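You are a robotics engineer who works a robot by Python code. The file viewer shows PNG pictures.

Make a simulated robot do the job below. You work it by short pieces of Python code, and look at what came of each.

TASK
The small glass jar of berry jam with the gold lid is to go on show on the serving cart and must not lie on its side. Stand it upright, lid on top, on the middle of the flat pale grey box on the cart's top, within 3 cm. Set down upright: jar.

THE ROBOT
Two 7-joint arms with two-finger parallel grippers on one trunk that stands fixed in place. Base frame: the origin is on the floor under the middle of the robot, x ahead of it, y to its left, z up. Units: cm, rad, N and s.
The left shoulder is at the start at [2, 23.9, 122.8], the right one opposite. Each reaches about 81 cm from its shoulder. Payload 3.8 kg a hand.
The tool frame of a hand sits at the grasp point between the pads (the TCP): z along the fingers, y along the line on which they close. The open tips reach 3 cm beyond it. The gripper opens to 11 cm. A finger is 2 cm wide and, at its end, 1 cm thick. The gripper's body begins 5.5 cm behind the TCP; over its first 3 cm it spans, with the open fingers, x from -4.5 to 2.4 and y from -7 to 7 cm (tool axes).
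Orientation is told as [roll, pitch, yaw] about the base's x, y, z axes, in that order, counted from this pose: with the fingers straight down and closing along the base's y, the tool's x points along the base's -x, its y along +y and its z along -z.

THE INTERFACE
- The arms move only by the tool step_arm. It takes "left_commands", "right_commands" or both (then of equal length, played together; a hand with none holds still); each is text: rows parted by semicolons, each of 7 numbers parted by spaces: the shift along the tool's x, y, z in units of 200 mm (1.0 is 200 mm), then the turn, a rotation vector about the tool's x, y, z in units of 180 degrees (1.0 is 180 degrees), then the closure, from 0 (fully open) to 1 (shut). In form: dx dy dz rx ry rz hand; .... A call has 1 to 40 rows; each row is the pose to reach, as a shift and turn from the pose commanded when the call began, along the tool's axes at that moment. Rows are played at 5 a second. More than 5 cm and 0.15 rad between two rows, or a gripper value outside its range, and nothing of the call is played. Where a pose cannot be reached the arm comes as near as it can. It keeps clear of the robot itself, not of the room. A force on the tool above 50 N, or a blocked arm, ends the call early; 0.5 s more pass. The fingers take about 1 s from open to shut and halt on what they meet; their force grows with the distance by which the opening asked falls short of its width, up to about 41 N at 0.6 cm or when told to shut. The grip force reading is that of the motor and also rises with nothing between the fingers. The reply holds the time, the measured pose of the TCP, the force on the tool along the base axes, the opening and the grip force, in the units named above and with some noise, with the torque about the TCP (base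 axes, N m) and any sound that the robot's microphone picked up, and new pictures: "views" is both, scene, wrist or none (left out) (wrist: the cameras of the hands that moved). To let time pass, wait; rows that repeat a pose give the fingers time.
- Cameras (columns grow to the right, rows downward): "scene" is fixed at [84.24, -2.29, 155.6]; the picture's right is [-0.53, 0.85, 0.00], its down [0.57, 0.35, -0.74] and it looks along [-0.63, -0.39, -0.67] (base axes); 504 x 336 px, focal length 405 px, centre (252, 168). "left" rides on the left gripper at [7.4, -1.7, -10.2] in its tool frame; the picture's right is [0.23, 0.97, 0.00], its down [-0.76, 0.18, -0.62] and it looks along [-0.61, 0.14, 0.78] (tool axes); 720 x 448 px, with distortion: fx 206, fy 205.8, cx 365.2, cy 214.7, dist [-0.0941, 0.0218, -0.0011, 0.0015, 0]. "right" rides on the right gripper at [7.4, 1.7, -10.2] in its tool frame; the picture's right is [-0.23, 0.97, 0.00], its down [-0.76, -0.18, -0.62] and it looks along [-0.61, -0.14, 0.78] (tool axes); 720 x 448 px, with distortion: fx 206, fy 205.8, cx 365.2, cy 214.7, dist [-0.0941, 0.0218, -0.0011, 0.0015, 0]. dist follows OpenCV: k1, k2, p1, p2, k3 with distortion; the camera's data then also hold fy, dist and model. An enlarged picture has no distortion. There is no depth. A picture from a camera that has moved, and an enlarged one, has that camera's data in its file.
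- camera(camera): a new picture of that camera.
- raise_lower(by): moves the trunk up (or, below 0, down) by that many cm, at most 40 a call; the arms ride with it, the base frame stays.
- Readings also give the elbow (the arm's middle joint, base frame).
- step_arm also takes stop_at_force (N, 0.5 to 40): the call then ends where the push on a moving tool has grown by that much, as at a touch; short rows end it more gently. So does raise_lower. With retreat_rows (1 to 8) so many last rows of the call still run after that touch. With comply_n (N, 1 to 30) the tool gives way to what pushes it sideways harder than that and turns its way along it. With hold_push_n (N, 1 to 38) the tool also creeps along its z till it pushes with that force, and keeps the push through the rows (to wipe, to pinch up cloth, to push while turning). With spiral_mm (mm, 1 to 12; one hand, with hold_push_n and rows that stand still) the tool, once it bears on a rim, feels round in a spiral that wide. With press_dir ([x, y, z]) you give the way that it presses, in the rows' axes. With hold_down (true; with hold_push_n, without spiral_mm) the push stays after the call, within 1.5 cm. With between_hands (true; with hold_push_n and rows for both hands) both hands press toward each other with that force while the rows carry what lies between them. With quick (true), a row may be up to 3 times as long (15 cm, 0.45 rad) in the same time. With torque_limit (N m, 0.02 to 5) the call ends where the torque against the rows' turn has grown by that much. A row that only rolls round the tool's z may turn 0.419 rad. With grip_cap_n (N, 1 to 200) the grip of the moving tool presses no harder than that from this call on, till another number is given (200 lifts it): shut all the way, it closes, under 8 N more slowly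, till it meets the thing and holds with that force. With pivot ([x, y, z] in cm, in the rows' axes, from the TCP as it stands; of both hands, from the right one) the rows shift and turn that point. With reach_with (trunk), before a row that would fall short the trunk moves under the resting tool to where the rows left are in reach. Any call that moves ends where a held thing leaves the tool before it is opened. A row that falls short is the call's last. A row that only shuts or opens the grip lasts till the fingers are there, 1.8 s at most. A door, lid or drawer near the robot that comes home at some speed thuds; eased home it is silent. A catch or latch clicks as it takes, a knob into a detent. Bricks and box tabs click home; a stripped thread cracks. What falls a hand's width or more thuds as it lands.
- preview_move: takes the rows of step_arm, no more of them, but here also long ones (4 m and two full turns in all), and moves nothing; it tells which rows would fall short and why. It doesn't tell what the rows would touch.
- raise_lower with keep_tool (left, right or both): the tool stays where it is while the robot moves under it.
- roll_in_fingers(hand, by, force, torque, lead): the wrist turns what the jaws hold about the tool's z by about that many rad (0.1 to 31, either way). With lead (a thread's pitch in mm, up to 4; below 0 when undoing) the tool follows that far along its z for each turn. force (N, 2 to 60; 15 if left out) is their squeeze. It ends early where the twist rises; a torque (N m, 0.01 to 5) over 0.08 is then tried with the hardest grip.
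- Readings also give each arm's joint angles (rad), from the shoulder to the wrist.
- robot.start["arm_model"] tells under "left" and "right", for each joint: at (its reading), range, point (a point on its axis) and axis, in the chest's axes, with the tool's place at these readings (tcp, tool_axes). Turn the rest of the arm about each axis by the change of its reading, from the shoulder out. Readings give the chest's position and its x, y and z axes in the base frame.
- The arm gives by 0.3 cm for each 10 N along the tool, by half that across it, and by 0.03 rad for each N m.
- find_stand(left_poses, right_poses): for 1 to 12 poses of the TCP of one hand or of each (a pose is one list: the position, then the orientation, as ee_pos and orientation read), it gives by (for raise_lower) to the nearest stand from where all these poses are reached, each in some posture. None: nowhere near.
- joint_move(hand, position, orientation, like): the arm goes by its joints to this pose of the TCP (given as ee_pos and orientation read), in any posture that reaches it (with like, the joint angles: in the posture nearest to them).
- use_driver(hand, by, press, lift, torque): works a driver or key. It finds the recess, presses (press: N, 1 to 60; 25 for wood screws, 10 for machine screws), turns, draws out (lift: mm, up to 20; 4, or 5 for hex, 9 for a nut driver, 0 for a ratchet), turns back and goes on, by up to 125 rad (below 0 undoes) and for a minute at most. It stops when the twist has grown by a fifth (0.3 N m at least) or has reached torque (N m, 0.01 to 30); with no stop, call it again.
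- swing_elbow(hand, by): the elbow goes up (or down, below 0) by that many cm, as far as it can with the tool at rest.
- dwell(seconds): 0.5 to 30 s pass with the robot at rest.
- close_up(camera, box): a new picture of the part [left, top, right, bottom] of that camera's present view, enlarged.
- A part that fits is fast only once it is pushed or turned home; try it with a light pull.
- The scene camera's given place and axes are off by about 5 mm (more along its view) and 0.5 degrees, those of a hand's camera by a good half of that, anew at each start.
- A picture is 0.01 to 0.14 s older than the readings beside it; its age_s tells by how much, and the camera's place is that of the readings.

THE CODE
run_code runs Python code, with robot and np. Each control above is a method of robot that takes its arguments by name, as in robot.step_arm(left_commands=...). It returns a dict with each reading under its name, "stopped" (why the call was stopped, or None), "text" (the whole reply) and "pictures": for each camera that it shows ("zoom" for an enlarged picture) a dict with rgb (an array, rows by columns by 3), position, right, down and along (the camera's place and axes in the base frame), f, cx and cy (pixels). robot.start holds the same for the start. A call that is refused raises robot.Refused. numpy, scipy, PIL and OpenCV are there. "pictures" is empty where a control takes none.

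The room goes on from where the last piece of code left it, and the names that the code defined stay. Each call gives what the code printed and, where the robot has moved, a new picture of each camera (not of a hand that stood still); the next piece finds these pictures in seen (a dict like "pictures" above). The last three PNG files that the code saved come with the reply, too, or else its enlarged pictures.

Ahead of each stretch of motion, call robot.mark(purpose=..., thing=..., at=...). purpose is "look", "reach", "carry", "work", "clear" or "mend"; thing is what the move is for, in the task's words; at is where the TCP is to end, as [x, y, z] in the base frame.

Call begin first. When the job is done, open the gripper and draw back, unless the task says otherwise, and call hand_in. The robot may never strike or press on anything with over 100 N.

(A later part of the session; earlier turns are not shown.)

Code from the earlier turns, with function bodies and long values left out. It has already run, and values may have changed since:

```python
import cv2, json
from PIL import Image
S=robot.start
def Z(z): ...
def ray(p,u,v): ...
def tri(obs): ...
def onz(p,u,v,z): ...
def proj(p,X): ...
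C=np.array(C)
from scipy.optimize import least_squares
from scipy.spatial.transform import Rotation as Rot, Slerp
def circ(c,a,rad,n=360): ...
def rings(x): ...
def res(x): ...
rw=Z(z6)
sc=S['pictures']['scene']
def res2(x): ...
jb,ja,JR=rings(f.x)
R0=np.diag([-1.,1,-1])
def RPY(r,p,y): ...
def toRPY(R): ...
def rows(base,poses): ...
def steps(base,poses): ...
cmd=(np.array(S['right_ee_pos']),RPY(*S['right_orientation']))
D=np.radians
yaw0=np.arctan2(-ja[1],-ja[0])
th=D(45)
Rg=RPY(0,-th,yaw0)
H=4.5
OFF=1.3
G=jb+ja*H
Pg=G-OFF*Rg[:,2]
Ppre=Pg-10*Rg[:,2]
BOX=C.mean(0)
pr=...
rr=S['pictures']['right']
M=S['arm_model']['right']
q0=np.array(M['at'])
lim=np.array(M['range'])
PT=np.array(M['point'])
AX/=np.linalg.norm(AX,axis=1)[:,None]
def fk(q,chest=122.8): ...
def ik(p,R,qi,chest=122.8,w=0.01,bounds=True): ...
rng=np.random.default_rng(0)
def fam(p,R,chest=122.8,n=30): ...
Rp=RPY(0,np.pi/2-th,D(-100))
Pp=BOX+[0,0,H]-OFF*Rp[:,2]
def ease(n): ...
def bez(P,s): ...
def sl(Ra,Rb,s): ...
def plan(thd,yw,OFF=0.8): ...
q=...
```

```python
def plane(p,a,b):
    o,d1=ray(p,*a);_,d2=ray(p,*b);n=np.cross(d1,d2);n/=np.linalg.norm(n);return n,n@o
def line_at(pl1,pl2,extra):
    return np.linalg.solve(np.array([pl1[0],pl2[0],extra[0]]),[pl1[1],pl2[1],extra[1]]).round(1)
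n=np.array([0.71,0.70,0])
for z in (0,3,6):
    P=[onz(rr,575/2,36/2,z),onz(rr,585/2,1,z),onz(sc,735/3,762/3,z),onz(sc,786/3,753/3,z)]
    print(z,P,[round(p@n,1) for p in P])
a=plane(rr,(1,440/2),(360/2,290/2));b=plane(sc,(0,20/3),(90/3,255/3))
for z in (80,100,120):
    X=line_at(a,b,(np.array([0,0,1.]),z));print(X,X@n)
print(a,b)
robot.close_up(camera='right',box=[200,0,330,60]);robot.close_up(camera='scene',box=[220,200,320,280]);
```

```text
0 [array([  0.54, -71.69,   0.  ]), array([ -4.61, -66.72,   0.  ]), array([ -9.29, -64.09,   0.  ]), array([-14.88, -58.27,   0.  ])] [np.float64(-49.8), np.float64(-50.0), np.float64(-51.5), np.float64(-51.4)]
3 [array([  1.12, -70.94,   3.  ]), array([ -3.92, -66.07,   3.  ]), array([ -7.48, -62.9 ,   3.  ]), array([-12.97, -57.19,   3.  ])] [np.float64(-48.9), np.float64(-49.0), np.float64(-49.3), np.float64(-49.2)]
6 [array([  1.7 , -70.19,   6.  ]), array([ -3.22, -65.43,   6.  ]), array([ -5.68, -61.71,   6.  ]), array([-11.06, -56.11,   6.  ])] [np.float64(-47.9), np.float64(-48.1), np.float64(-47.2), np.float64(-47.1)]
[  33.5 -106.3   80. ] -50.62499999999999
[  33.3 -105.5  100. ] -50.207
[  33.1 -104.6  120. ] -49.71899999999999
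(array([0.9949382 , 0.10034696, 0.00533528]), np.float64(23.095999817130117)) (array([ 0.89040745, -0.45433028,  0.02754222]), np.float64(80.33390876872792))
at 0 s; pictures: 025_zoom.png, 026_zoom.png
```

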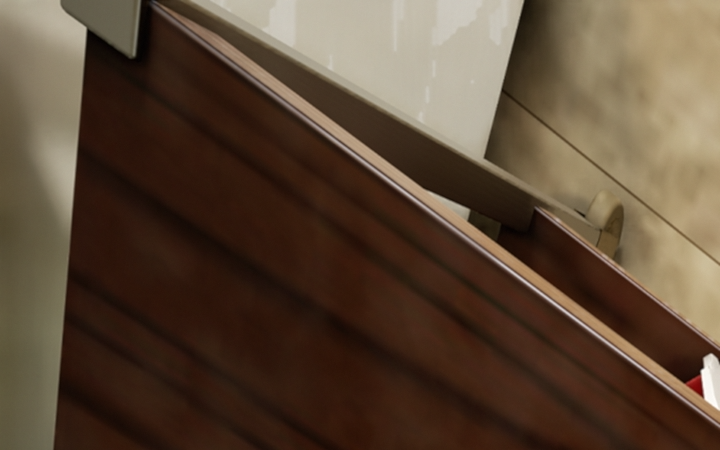

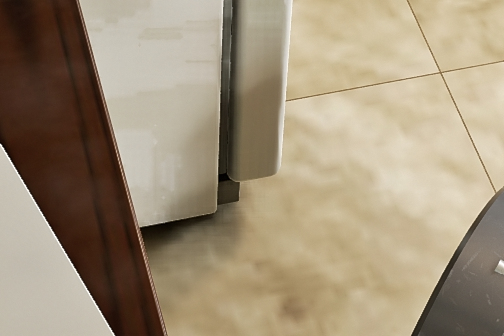

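```python
th=D(30);OFF=0.8
Rg=RPY(0,-th,yaw0);Pg=G-OFF*Rg[:,2];Ppre=Pg-10*Rg[:,2]
def go(poses,**k):
    global cmd,last
    print('steps',steps(cmd,poses))
    last=robot.step_arm(right_commands=rows(cmd,poses),**k);print(last['text'])
    cmd=(poses[-1][0],poses[-1][1]) if not last['stopped'] else (np.array(last['right_ee_pos']),RPY(*last['right_orientation']))
    return last
A=[(bez([cmd[0],[30,-50,103],Ppre],s),sl(cmd[1],Rg,s),0) for s in ease(12)]
pv=robot.preview_move(right_commands=rows(cmd,A+[(Pg,Rg,0)]));print(pv['text'])
if 'every row' in pv['text']:
    robot.mark(purpose='reach',thing='jar of berry jam',at=Pg.round(1).tolist())
    go(A);print(Ppre,toRPY(Rg))
```

```text
every row is in reach
steps (np.float64(3.8474997008107006), 0.09714023919278354)
clock: 2.8
left_ee_pos: [41.44, -7.66, 120.7]
left_orientation: [0.001, 0.0, 0.002]
left_ft_force: [-0.3, -0.5, -0.3]
left_wrist_torque: [0.01, 0.01, -0.04]
left_finger_gap: 10.98
left_gripper_force: 0.0
left_joint angles: [1.705, -0.077, -1.18, 1.278, 1.593, -1.972, 1.386]
left_elbow: [33.56, 19.01, 128.14]
right_ee_pos: [28.33, -51.9, 91.39]
right_orientation: [0.007, -0.521, -0.794]
right_ft_force: [1.1, -0.1, 0.0]
right_wrist_torque: [-0.01, 0.0, 0.01]
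right_finger_gap: 10.99
right_gripper_force: 0.1
right_joint angles: [0.398, 1.785, -1.119, 2.236, -2.55, 0.915, -1.312]
right_elbow: [1.44, -55.97, 127.11]
right joints allow a turn about the tool's z of: [4.363, -2.443]
trunk travel left (down, up): [-32.5, 24.5]
chest position: [-0.08, 0.0, 122.85]
chest axes: [[1.0, 0.0, 0.0], [0.0, 1.0, 0.0001], [0.0, -0.0001, 1.0]]
[ 28.38308414 -51.86767475  91.42307436] [ 0.         -0.52359878 -0.78932423]
at 3 s; pictures: scene, right
```

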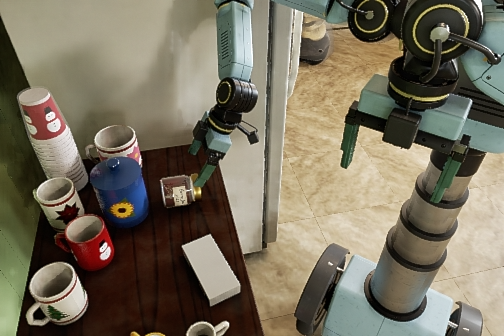

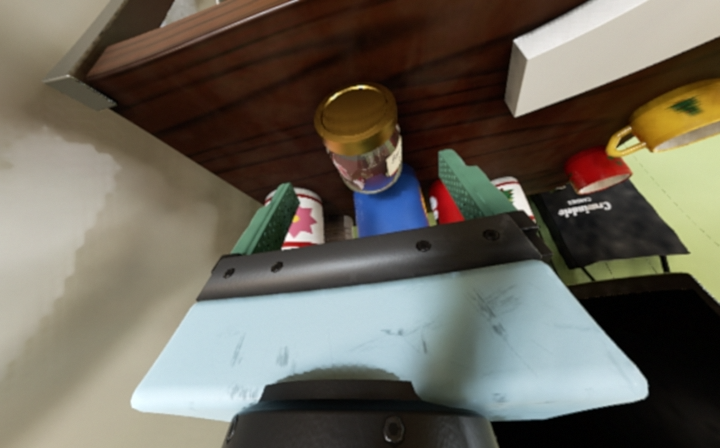

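```python
rj3=Z(robot.close_up(camera='right',box=[290,70,430,205]))
def overlay(p,b,a,name,sc=2):
    im=cv2.resize(p['rgb'],None,fx=sc,fy=sc,interpolation=cv2.INTER_CUBIC)
    for h,rad in JR:
        P=proj(p,circ(b+a*h,a,rad))*sc
        cv2.polylines(im,[P.round().astype(np.int32)],True,(0,255,0),1)
    P=proj(p,C)*sc
    cv2.polylines(im,[P.round().astype(np.int32)],True,(255,0,0),1)
    Image.fromarray(im).save(name)
overlay(rj3,jb,ja,'a.png')
print(proj(seen['right'],C))
```

```text
[[ 532.30257831   58.792887  ]
 [ 517.10357295  117.52039886]
 [ 793.38037604    3.38400638]
 [1996.13925777 -803.64720476]]
at 3 s; pictures: a.png
```

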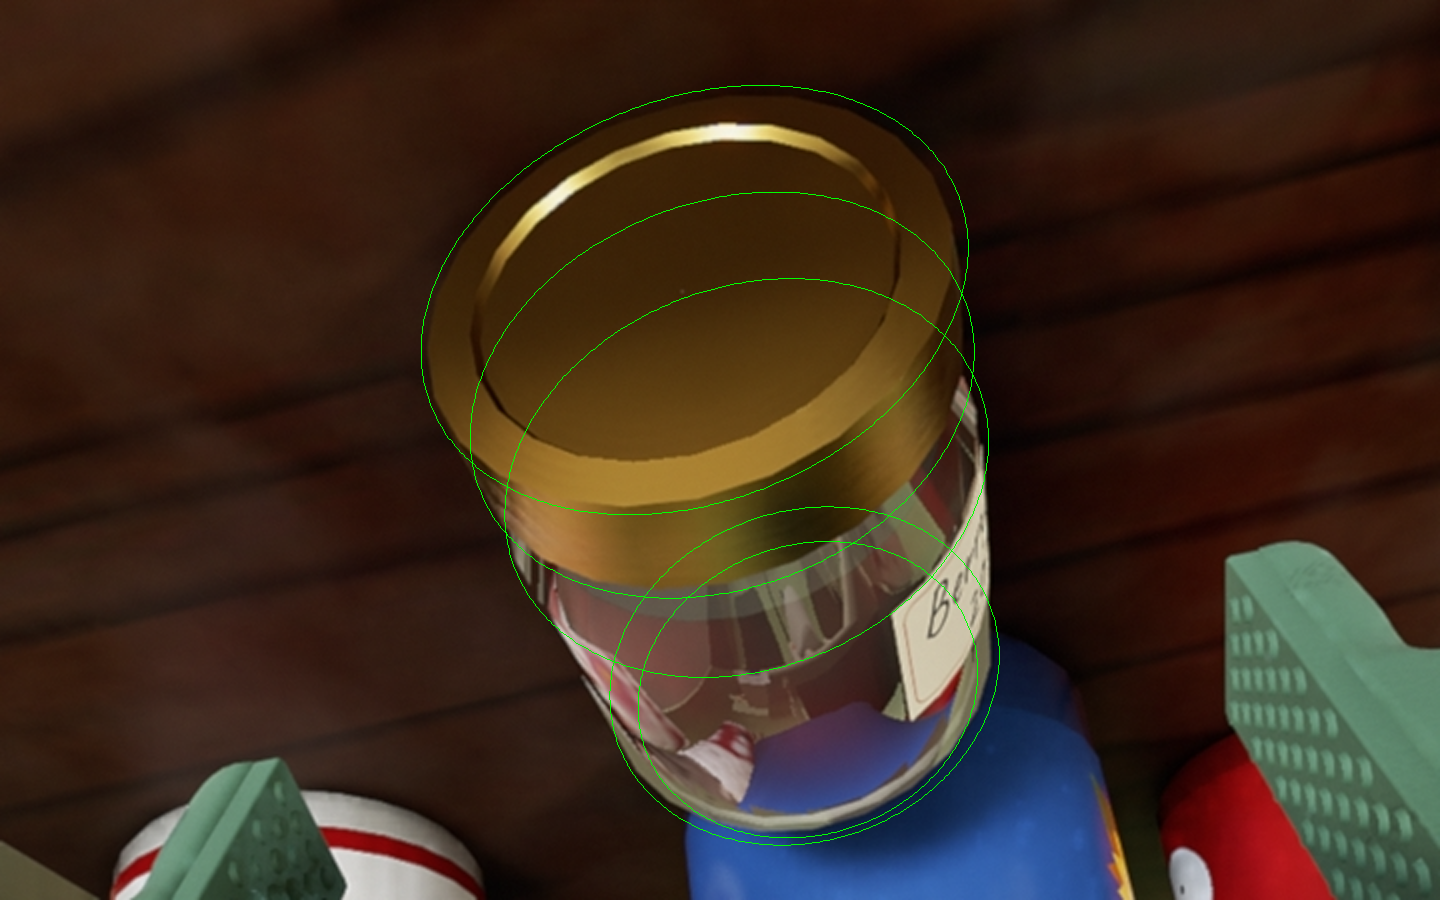

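```python
Pg2=Pg-0.05*Rg[:,1]-0.2*ja
B=[(Ppre+(Pg2-Ppre)*s,Rg,0) for s in (0.2,0.48,0.74,0.92,1.0)]+[(Pg2,Rg,1)]
robot.mark(purpose='reach',thing='jar of berry jam',at=Pg2.round(1).tolist())
go(B,grip_cap_n=35);
```

```text
steps (np.float64(2.82809774765335), 7.983774611550437e-17)
clock: 5.7
left_ee_pos: [41.43, -7.65, 120.7]
left_orientation: [0.001, 0.0, 0.002]
left_ft_force: [0.0, 0.7, -0.3]
left_wrist_torque: [-0.01, 0.01, 0.01]
left_finger_gap: 10.98
left_gripper_force: 0.1
left_joint angles: [1.705, -0.077, -1.18, 1.278, 1.593, -1.972, 1.386]
left_elbow: [33.56, 19.01, 128.14]
right_ee_pos: [31.95, -55.37, 82.73]
right_orientation: [-0.001, -0.517, -0.787]
right_ft_force: [-0.4, 0.1, 0.0]
right_wrist_torque: [-0.02, 0.01, -0.03]
right_finger_gap: 7.24
right_gripper_force: 32.1
right_joint angles: [0.354, 1.534, -1.129, 1.881, -2.609, 0.813, -1.407]
right_elbow: [4.27, -55.8, 119.35]
right joints allow a turn about the tool's z of: [4.363, -1.571]
trunk travel left (down, up): [-32.5, 24.5]
chest position: [-0.08, 0.02, 122.85]
chest axes: [[1.0, 0.0, 0.0], [0.0, 1.0, 0.0], [0.0, 0.0, 1.0]]
at 6 s; pictures: scene, right
```

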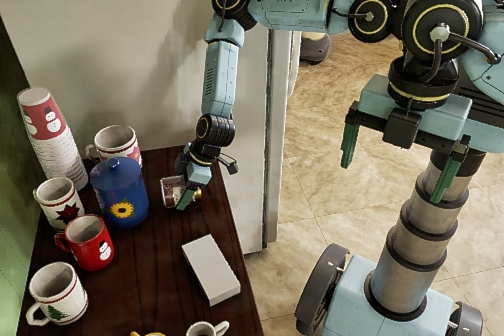

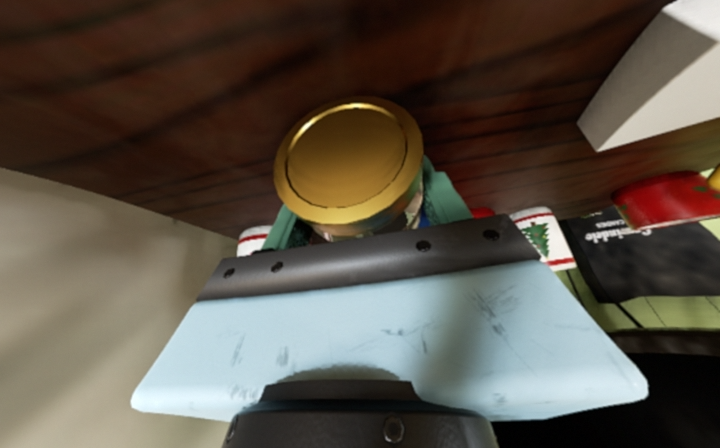

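```python
held0=seen['right']
rj4=Z(robot.close_up(camera='right',box=[250,80,460,250]));overlay(rj4,jb,ja,'a.png',1)
sj4=Z(robot.close_up(camera='scene',box=[140,130,260,220]));overlay(sj4,jb,ja,'b.png')
Pm=np.array(last['right_ee_pos']);Rm=RPY(*last['right_orientation'])
bt=Rm.T@(jb-Pm);bt[1]=0;at=Rm.T@ja;print(bt,at)
Rp=RPY(0,D(60),D(-130));Pp=BOX-Rp@bt;print(Pp,Rp@at)
Pab=Pp+[0,0,2.0]
def sm(t):t=np.clip(t,0,1);return 0.6*t+0.4*(3*t*t-2*t**3)
CA=[(bez([cmd[0],cmd[0]+[-2,2,11],Pp+[-1,-1,9],Pab],s),sl(Rg,Rp,sm((s-0.08)/0.87)),1) for s in ease(26)]
print(steps(cmd,CA))
body=np.array([[x,y,z] for x in (-4.5,0,3) for y in (-7.5,-4,0,4,7.5) for z in (-5.5,-8.5,-11)])
def dcan(P):
    P=np.atleast_2d(P);dr=np.maximum(np.linalg.norm(P[:,:2]-[42.5,-64.8],axis=1)-6,0);dz=np.maximum(P[:,2]-94,0);return np.hypot(dr,dz).min()
for p,R,g in CA[::2]+[(Pp,Rp,0),(Pp-9*Rp[:,2]+[0,0,3],Rp,0)]:
    J=np.vstack([circ(p+R@(bt+at*h),R@at,rad,24) for h,rad in JR])
    print(p.round(1),'jar low %.1f'%J[:,2].min(),'jar-can %.1f'%dcan(J),'body-can %.1f'%dcan(p+body@R.T),'wrist-can %.1f'%dcan(p-19*R[:,2]))
print(robot.preview_move(right_commands=rows(cmd,CA+[(Pp,Rp,1),(Pp-9*Rp[:,2]+[0,0,3],Rp,1)]))['text'])
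```

```text
[-3.92697581  0.          3.00949698] [ 0.87290359  0.00183628 -0.48788928]
[ 45.38930781 -37.43492328  85.9606093 ] [0.01035896 0.00948858 0.99990132]
(np.float64(1.5807983802663075), 0.13519092891950657)
[ 31.9 -55.4  83.5] jar low 78.9 jar-can 3.2 body-can 7.0 wrist-can 18.6
[ 31.8 -54.9  85.1] jar low 80.6 jar-can 3.6 body-can 7.4 wrist-can 19.6
[ 32.1 -54.   86.9] jar low 82.2 jar-can 4.0 body-can 7.4 wrist-can 20.1
[ 32.8 -52.6  88.7] jar low 83.6 jar-can 4.4 body-can 7.5 wrist-can 20.5
[ 34.  -50.7  90.2] jar low 84.7 jar-can 5.0 body-can 7.7 wrist-can 20.7
[ 35.6 -48.5  91.4] jar low 85.5 jar-can 6.1 body-can 8.0 wrist-can 20.4
[ 37.6 -46.1  92.1] jar low 85.9 jar-can 7.8 body-can 8.2 wrist-can 19.4
[ 39.6 -43.8  92.3] jar low 86.0 jar-can 10.1 body-can 8.5 wrist-can 17.8
[ 41.5 -41.7  92.1] jar low 85.9 jar-can 12.4 body-can 7.8 wrist-can 15.9
[ 43.  -39.9  91.4] jar low 85.6 jar-can 14.6 body-can 6.5 wrist-can 14.0
[ 44.2 -38.7  90.5] jar low 85.1 jar-can 16.4 body-can 6.6 wrist-can 12.6
[ 44.9 -37.9  89.4] jar low 84.4 jar-can 17.7 body-can 7.1 wrist-can 11.7
[ 45.3 -37.5  88.4] jar low 83.4 jar-can 18.2 body-can 7.5 wrist-can 11.3
[ 45.4 -37.4  86. ] jar low 81.0 jar-can 18.3 body-can 7.6 wrist-can 10.7
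[ 40.4 -43.4  93.5] jar low 88.5 jar-can 12.2 body-can 2.7 wrist-can 13.0
every row is in reach
at 6 s; pictures: scene, a.png, b.png
```

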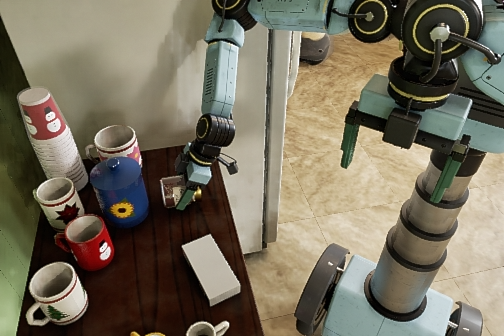

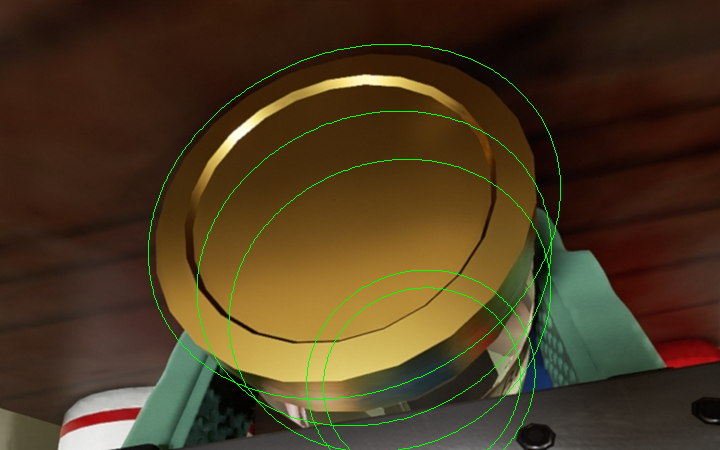

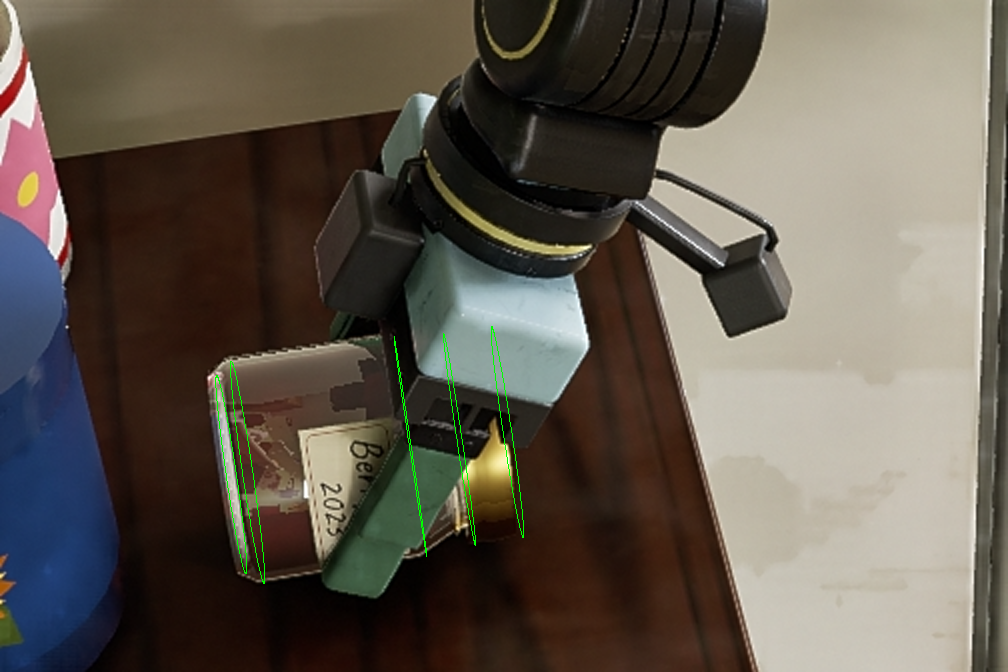

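```python
Rp=RPY(0,D(59.6),D(-135));Pp=BOX-Rp@bt;Pab=Pp+[0,0,1.5]
CA=[(bez([cmd[0],cmd[0]+[-2,2,11],Pp+[-1,-1,9],Pab],s),sl(Rg,Rp,sm((s-0.08)/0.87)),1) for s in ease(26)]
pv=robot.preview_move(right_commands=rows(cmd,CA+[(Pp,Rp,1),(Pp-8*Rp[:,2]+[0,0,6],Rp,1)]));print(pv['text'])
if 'every row' in pv['text']:
    robot.mark(purpose='carry',thing='jar of berry jam',at=Pp.round(1).tolist())
    go(CA);print(Pab,toRPY(Rp))
    Pm=np.array(last['right_ee_pos']);Rm=RPY(*last['right_orientation'])
    rj5=Z(robot.close_up(camera='right',box=[250,80,460,250]));overlay(rj5,Pm+Rm@bt,Rm@at,'a.png',1)
    sj5=Z(robot.close_up(camera='scene',box=[140,205,280,310]));overlay(sj5,Pm+Rm@bt,np.array([0,0,1.]),'b.png')
    print(Pm+Rm@bt,Rm@at)
```

```text
every row is in reach
steps (np.float64(1.580540662148551), 0.13820397014838803)
clock: 11.2
left_ee_pos: [41.46, -7.67, 120.68]
left_orientation: [0.001, 0.0, 0.002]
left_ft_force: [-0.8, -0.6, -0.8]
left_wrist_torque: [-0.03, -0.01, -0.01]
left_finger_gap: 10.98
left_gripper_force: 0.0
left_joint angles: [1.703, -0.077, -1.18, 1.278, 1.592, -1.972, 1.386]
left_elbow: [33.55, 18.53, 127.89]
right_ee_pos: [45.3, -37.43, 87.58]
right_orientation: [-0.007, 1.036, -2.355]
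right_ft_force: [0.1, 0.3, -4.3]
right_wrist_torque: [0.0, 0.02, 0.01]
right_finger_gap: 7.24
right_gripper_force: 31.8
right_joint angles: [0.351, 1.241, -0.867, 1.576, -0.613, 0.447, -1.553]
right_elbow: [8.29, -53.91, 111.85]
right joints allow a turn about the tool's z of: [5.585, -1.745]
trunk travel left (down, up): [-32.5, 24.5]
chest position: [-0.05, -0.01, 122.89]
chest axes: [[1.0, 0.0, -0.0003], [0.0, 1.0, 0.0002], [0.0003, -0.0002, 1.0]]
[ 45.37219021 -37.37280979  87.4649774 ] [-0.          1.04021623 -2.35619449]
[ 45.70021223 -36.99900262  82.66753804] [0.02147598 0.01409181 0.99967005]
at 11 s; pictures: scene, right, a.png, b.png
```

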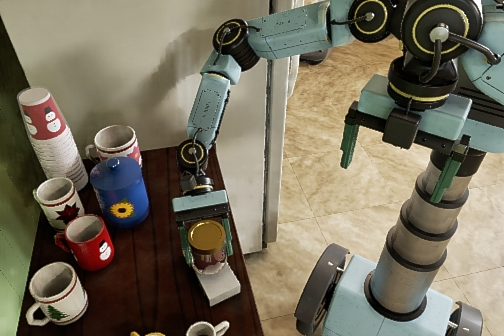

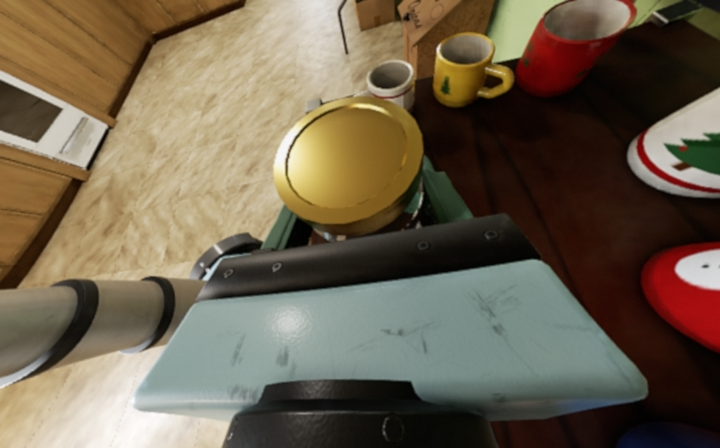

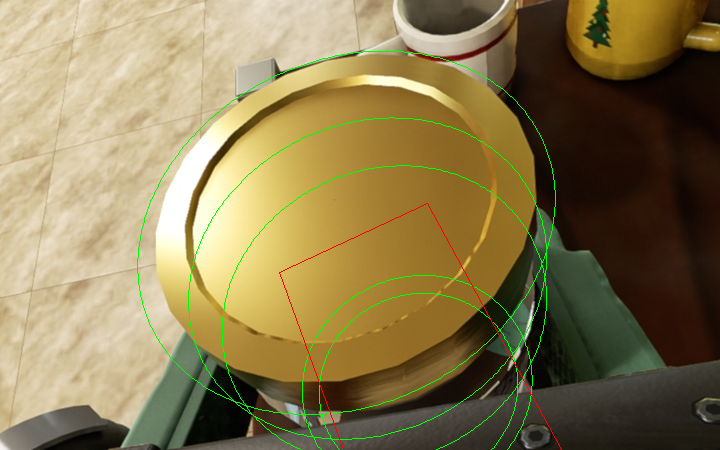

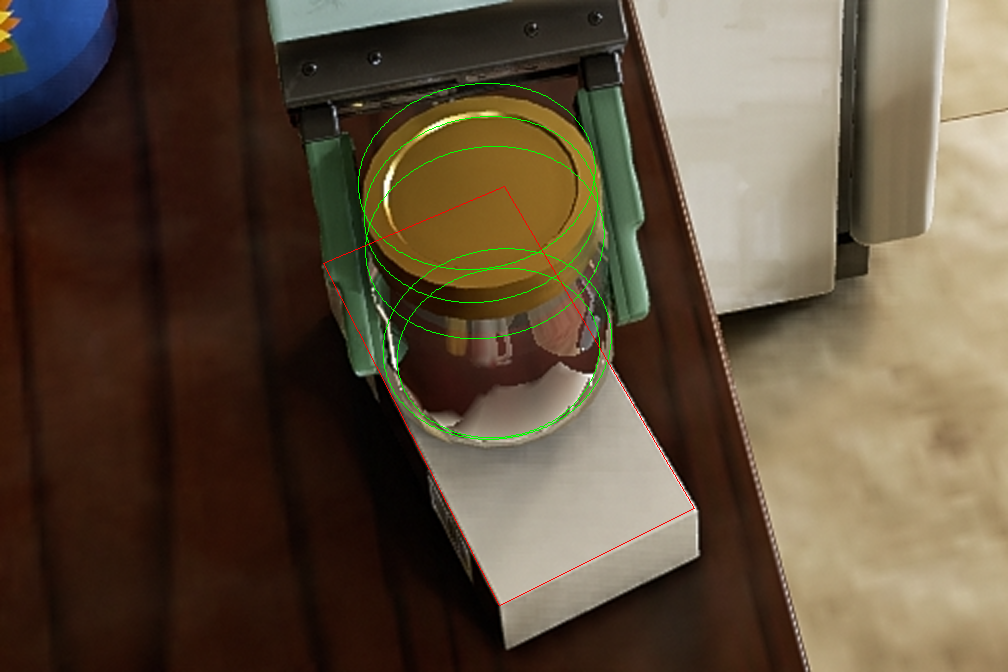

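```python
Rp2=RPY(0.003,D(60.4),D(-135));Pp2=Pp+[-0.05,-0.03,0]
DN=[(Pp2+[0,0,h],sl(Rp,Rp2,(i+1)/2),1) for i,h in enumerate([1.1,0.75,0.5,0.3,0.15,0.0,-0.12,-0.24,-0.36,-0.48,-0.6])]
go(DN,stop_at_force=3.5)
sj6=Z(robot.close_up(camera='scene',box=[140,205,280,310]));overlay(sj6,BOX,np.array([0,0,1.]),'b.png')
lj6=Z(robot.close_up(camera='left',box=[150,30,290,140]));overlay(lj6,BOX,np.array([0,0,1.]),'a.png')
```

```text
steps (np.float64(0.40422765862816007), 0.007140640770383279)
clock: 13.0
left_ee_pos: [41.44, -7.66, 120.69]
left_orientation: [0.001, 0.0, 0.002]
left_ft_force: [0.1, 0.1, 0.0]
left_wrist_torque: [0.01, 0.01, 0.01]
left_finger_gap: 10.98
left_gripper_force: 0.0
left_joint angles: [1.703, -0.077, -1.18, 1.278, 1.592, -1.972, 1.386]
left_elbow: [33.55, 18.53, 127.89]
right_ee_pos: [45.31, -37.44, 86.34]
right_orientation: [-0.001, 1.057, -2.357]
right_ft_force: [-0.8, -1.0, -2.8]
right_wrist_torque: [0.02, 0.03, 0.05]
right_finger_gap: 7.24
right_gripper_force: 31.8
right_joint angles: [0.297, 1.206, -0.82, 1.541, -0.571, 0.454, -1.63]
right_elbow: [8.15, -53.33, 110.52]
right joints allow a turn about the tool's z of: [5.585, -1.745]
trunk travel left (down, up): [-32.5, 24.5]
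chest position: [-0.07, 0.0, 122.89]
chest axes: [[1.0, 0.0, -0.0001], [0.0, 1.0, 0.0001], [0.0001, -0.0001, 1.0]]
stopped in row 6 (right hand): the force on the tool changed by as much as was asked; the commanded pose now lies on the row's line, as far along as the tool got
at 13 s; pictures: scene, right, b.png, a.png
```

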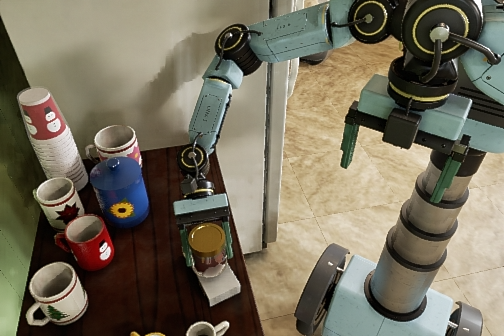

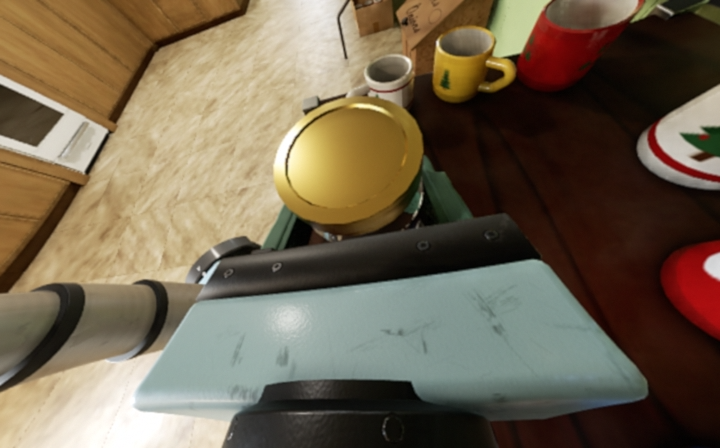

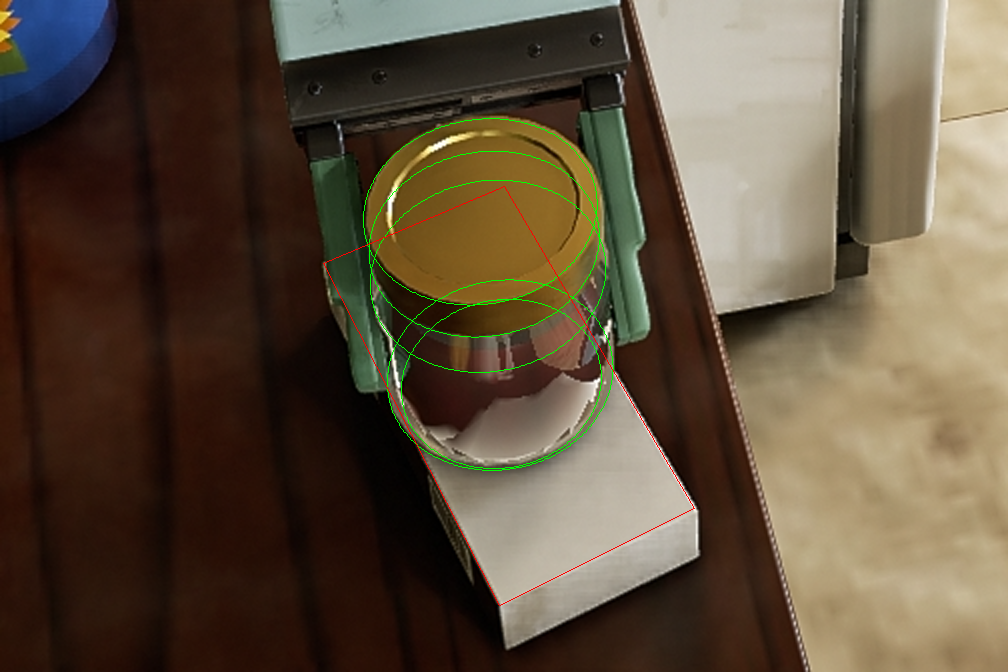

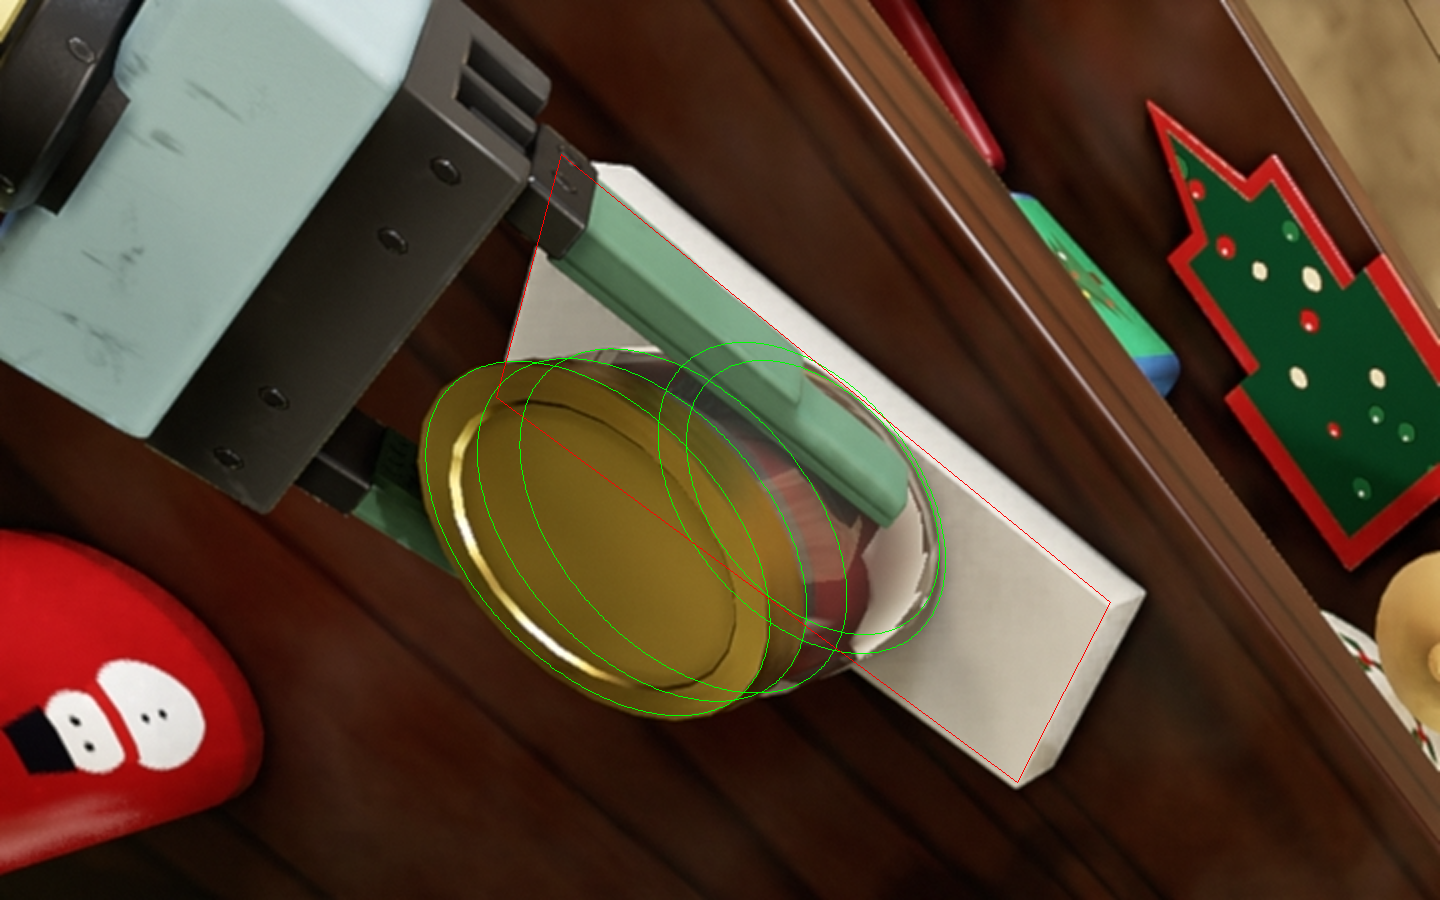

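```python
P0,Rr=cmd
Pe=P0-10*Rr[:,2]+[-1,1,9]
RT=[(P0,Rr,0)]+[(bez([P0,P0-8*Rr[:,2]+[0,0,1.5],Pe],s),Rr,0) for s in ease(7)]
print([round(dcan(p+body@R.T),1) for p,R,g in RT])
pv=robot.preview_move(right_commands=rows(cmd,RT));print(pv['text'])
if 'every row' in pv['text']:
    robot.mark(purpose='clear',thing='jar of berry jam',at=Pe.round(1).tolist())
    go(RT)
    sj7=Z(robot.close_up(camera='scene',box=[140,205,280,310]));overlay(sj7,BOX,np.array([0,0,1.]),'b.png')
    lj7=Z(robot.close_up(camera='left',box=[150,30,290,140]));overlay(lj7,BOX,np.array([0,0,1.]),'a.png',1)
    now=robot.camera(camera='scene')['pictures']['scene']['rgb']
    Image.fromarray(np.hstack([sc['rgb'][60:,:280],now[60:,:280]])).resize((1400,690),Image.LANCZOS).save('c.png')
```

```text
[np.float64(7.7), np.float64(6.8), np.float64(5.9), np.float64(5.1), np.float64(5.0), np.float64(6.0), np.float64(7.4), np.float64(8.3)]
every row is in reach
steps (np.float64(2.9301372793518086), 0.0)
clock: 15.5
left_ee_pos: [41.43, -7.65, 120.69]
left_orientation: [0.001, 0.0, 0.002]
left_ft_force: [0.5, -0.3, 0.1]
left_wrist_torque: [-0.02, -0.02, -0.04]
left_finger_gap: 10.98
left_gripper_force: 0.0
left_joint angles: [1.703, -0.077, -1.18, 1.278, 1.592, -1.972, 1.386]
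left_elbow: [33.55, 18.53, 127.89]
right_ee_pos: [38.19, -42.39, 100.34]
right_orientation: [-0.003, 1.057, -2.358]
right_ft_force: [0.2, -0.6, -0.2]
right_wrist_torque: [0.02, 0.0, -0.01]
right_finger_gap: 11.0
right_gripper_force: 0.0
right_joint angles: [0.058, 1.824, -0.742, 1.892, 0.274, 0.518, -2.135]
right_elbow: [4.0, -55.81, 129.22]
right joints allow a turn about the tool's z of: [5.76, -1.222]
trunk travel left (down, up): [-32.5, 24.5]
chest position: [-0.07, 0.02, 122.89]
chest axes: [[1.0, 0.0, -0.0001], [0.0, 1.0, 0.0], [0.0001, 0.0, 1.0]]
at 16 s; pictures: scene, right, b.png, a.png, c.png
```

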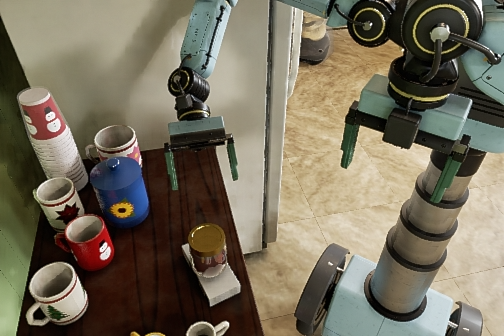

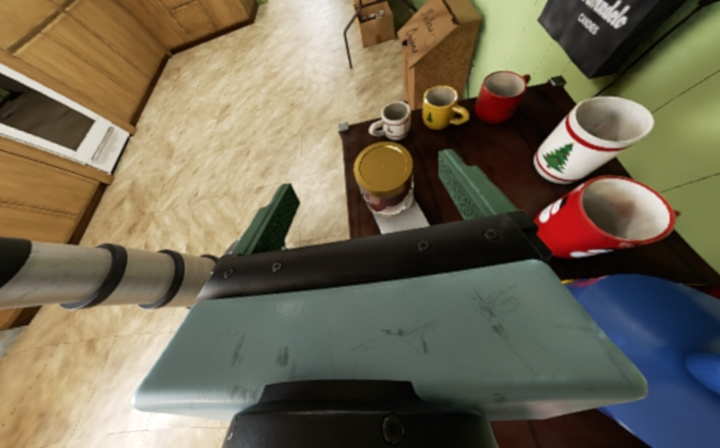

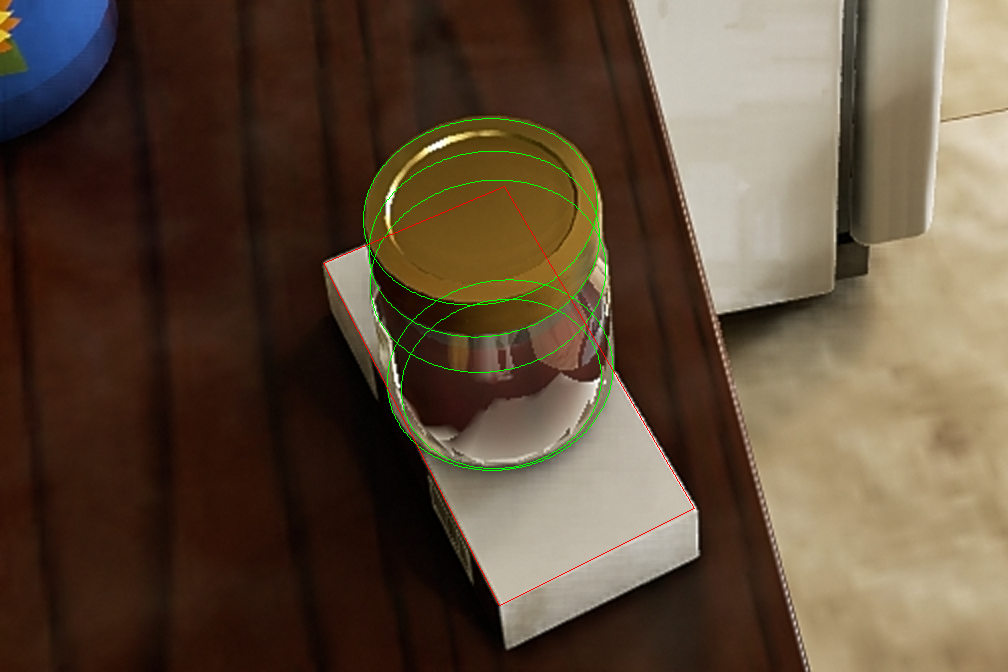

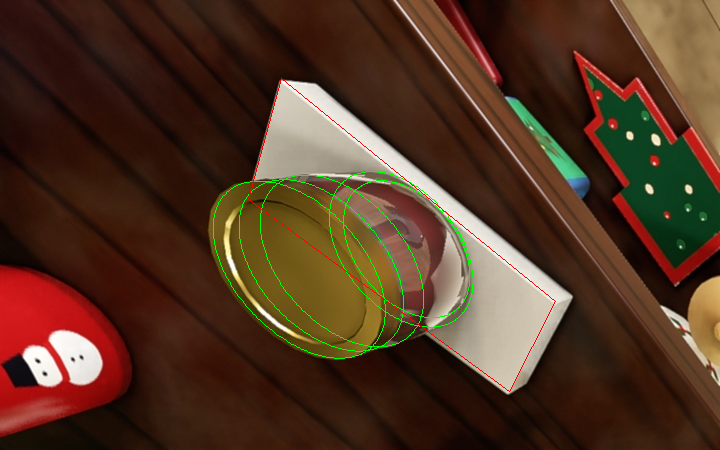

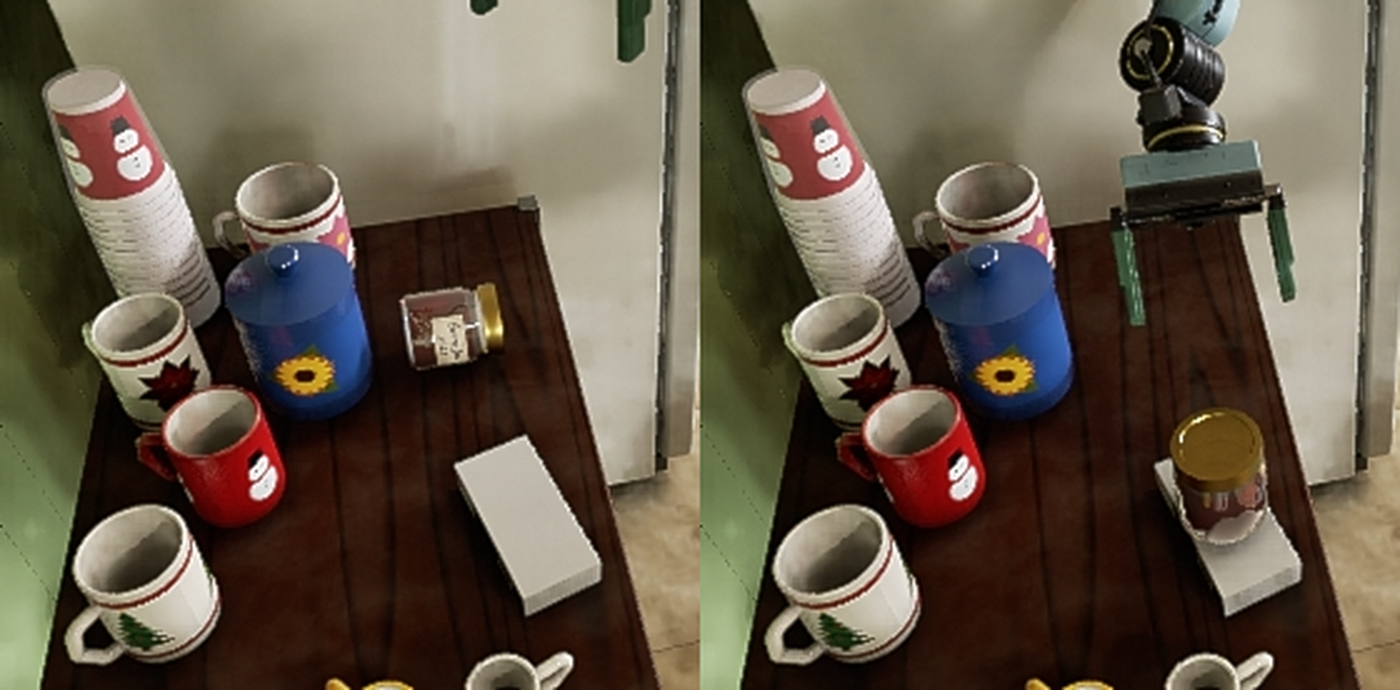

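Request:
hand_in()

```text
Handed in.
```

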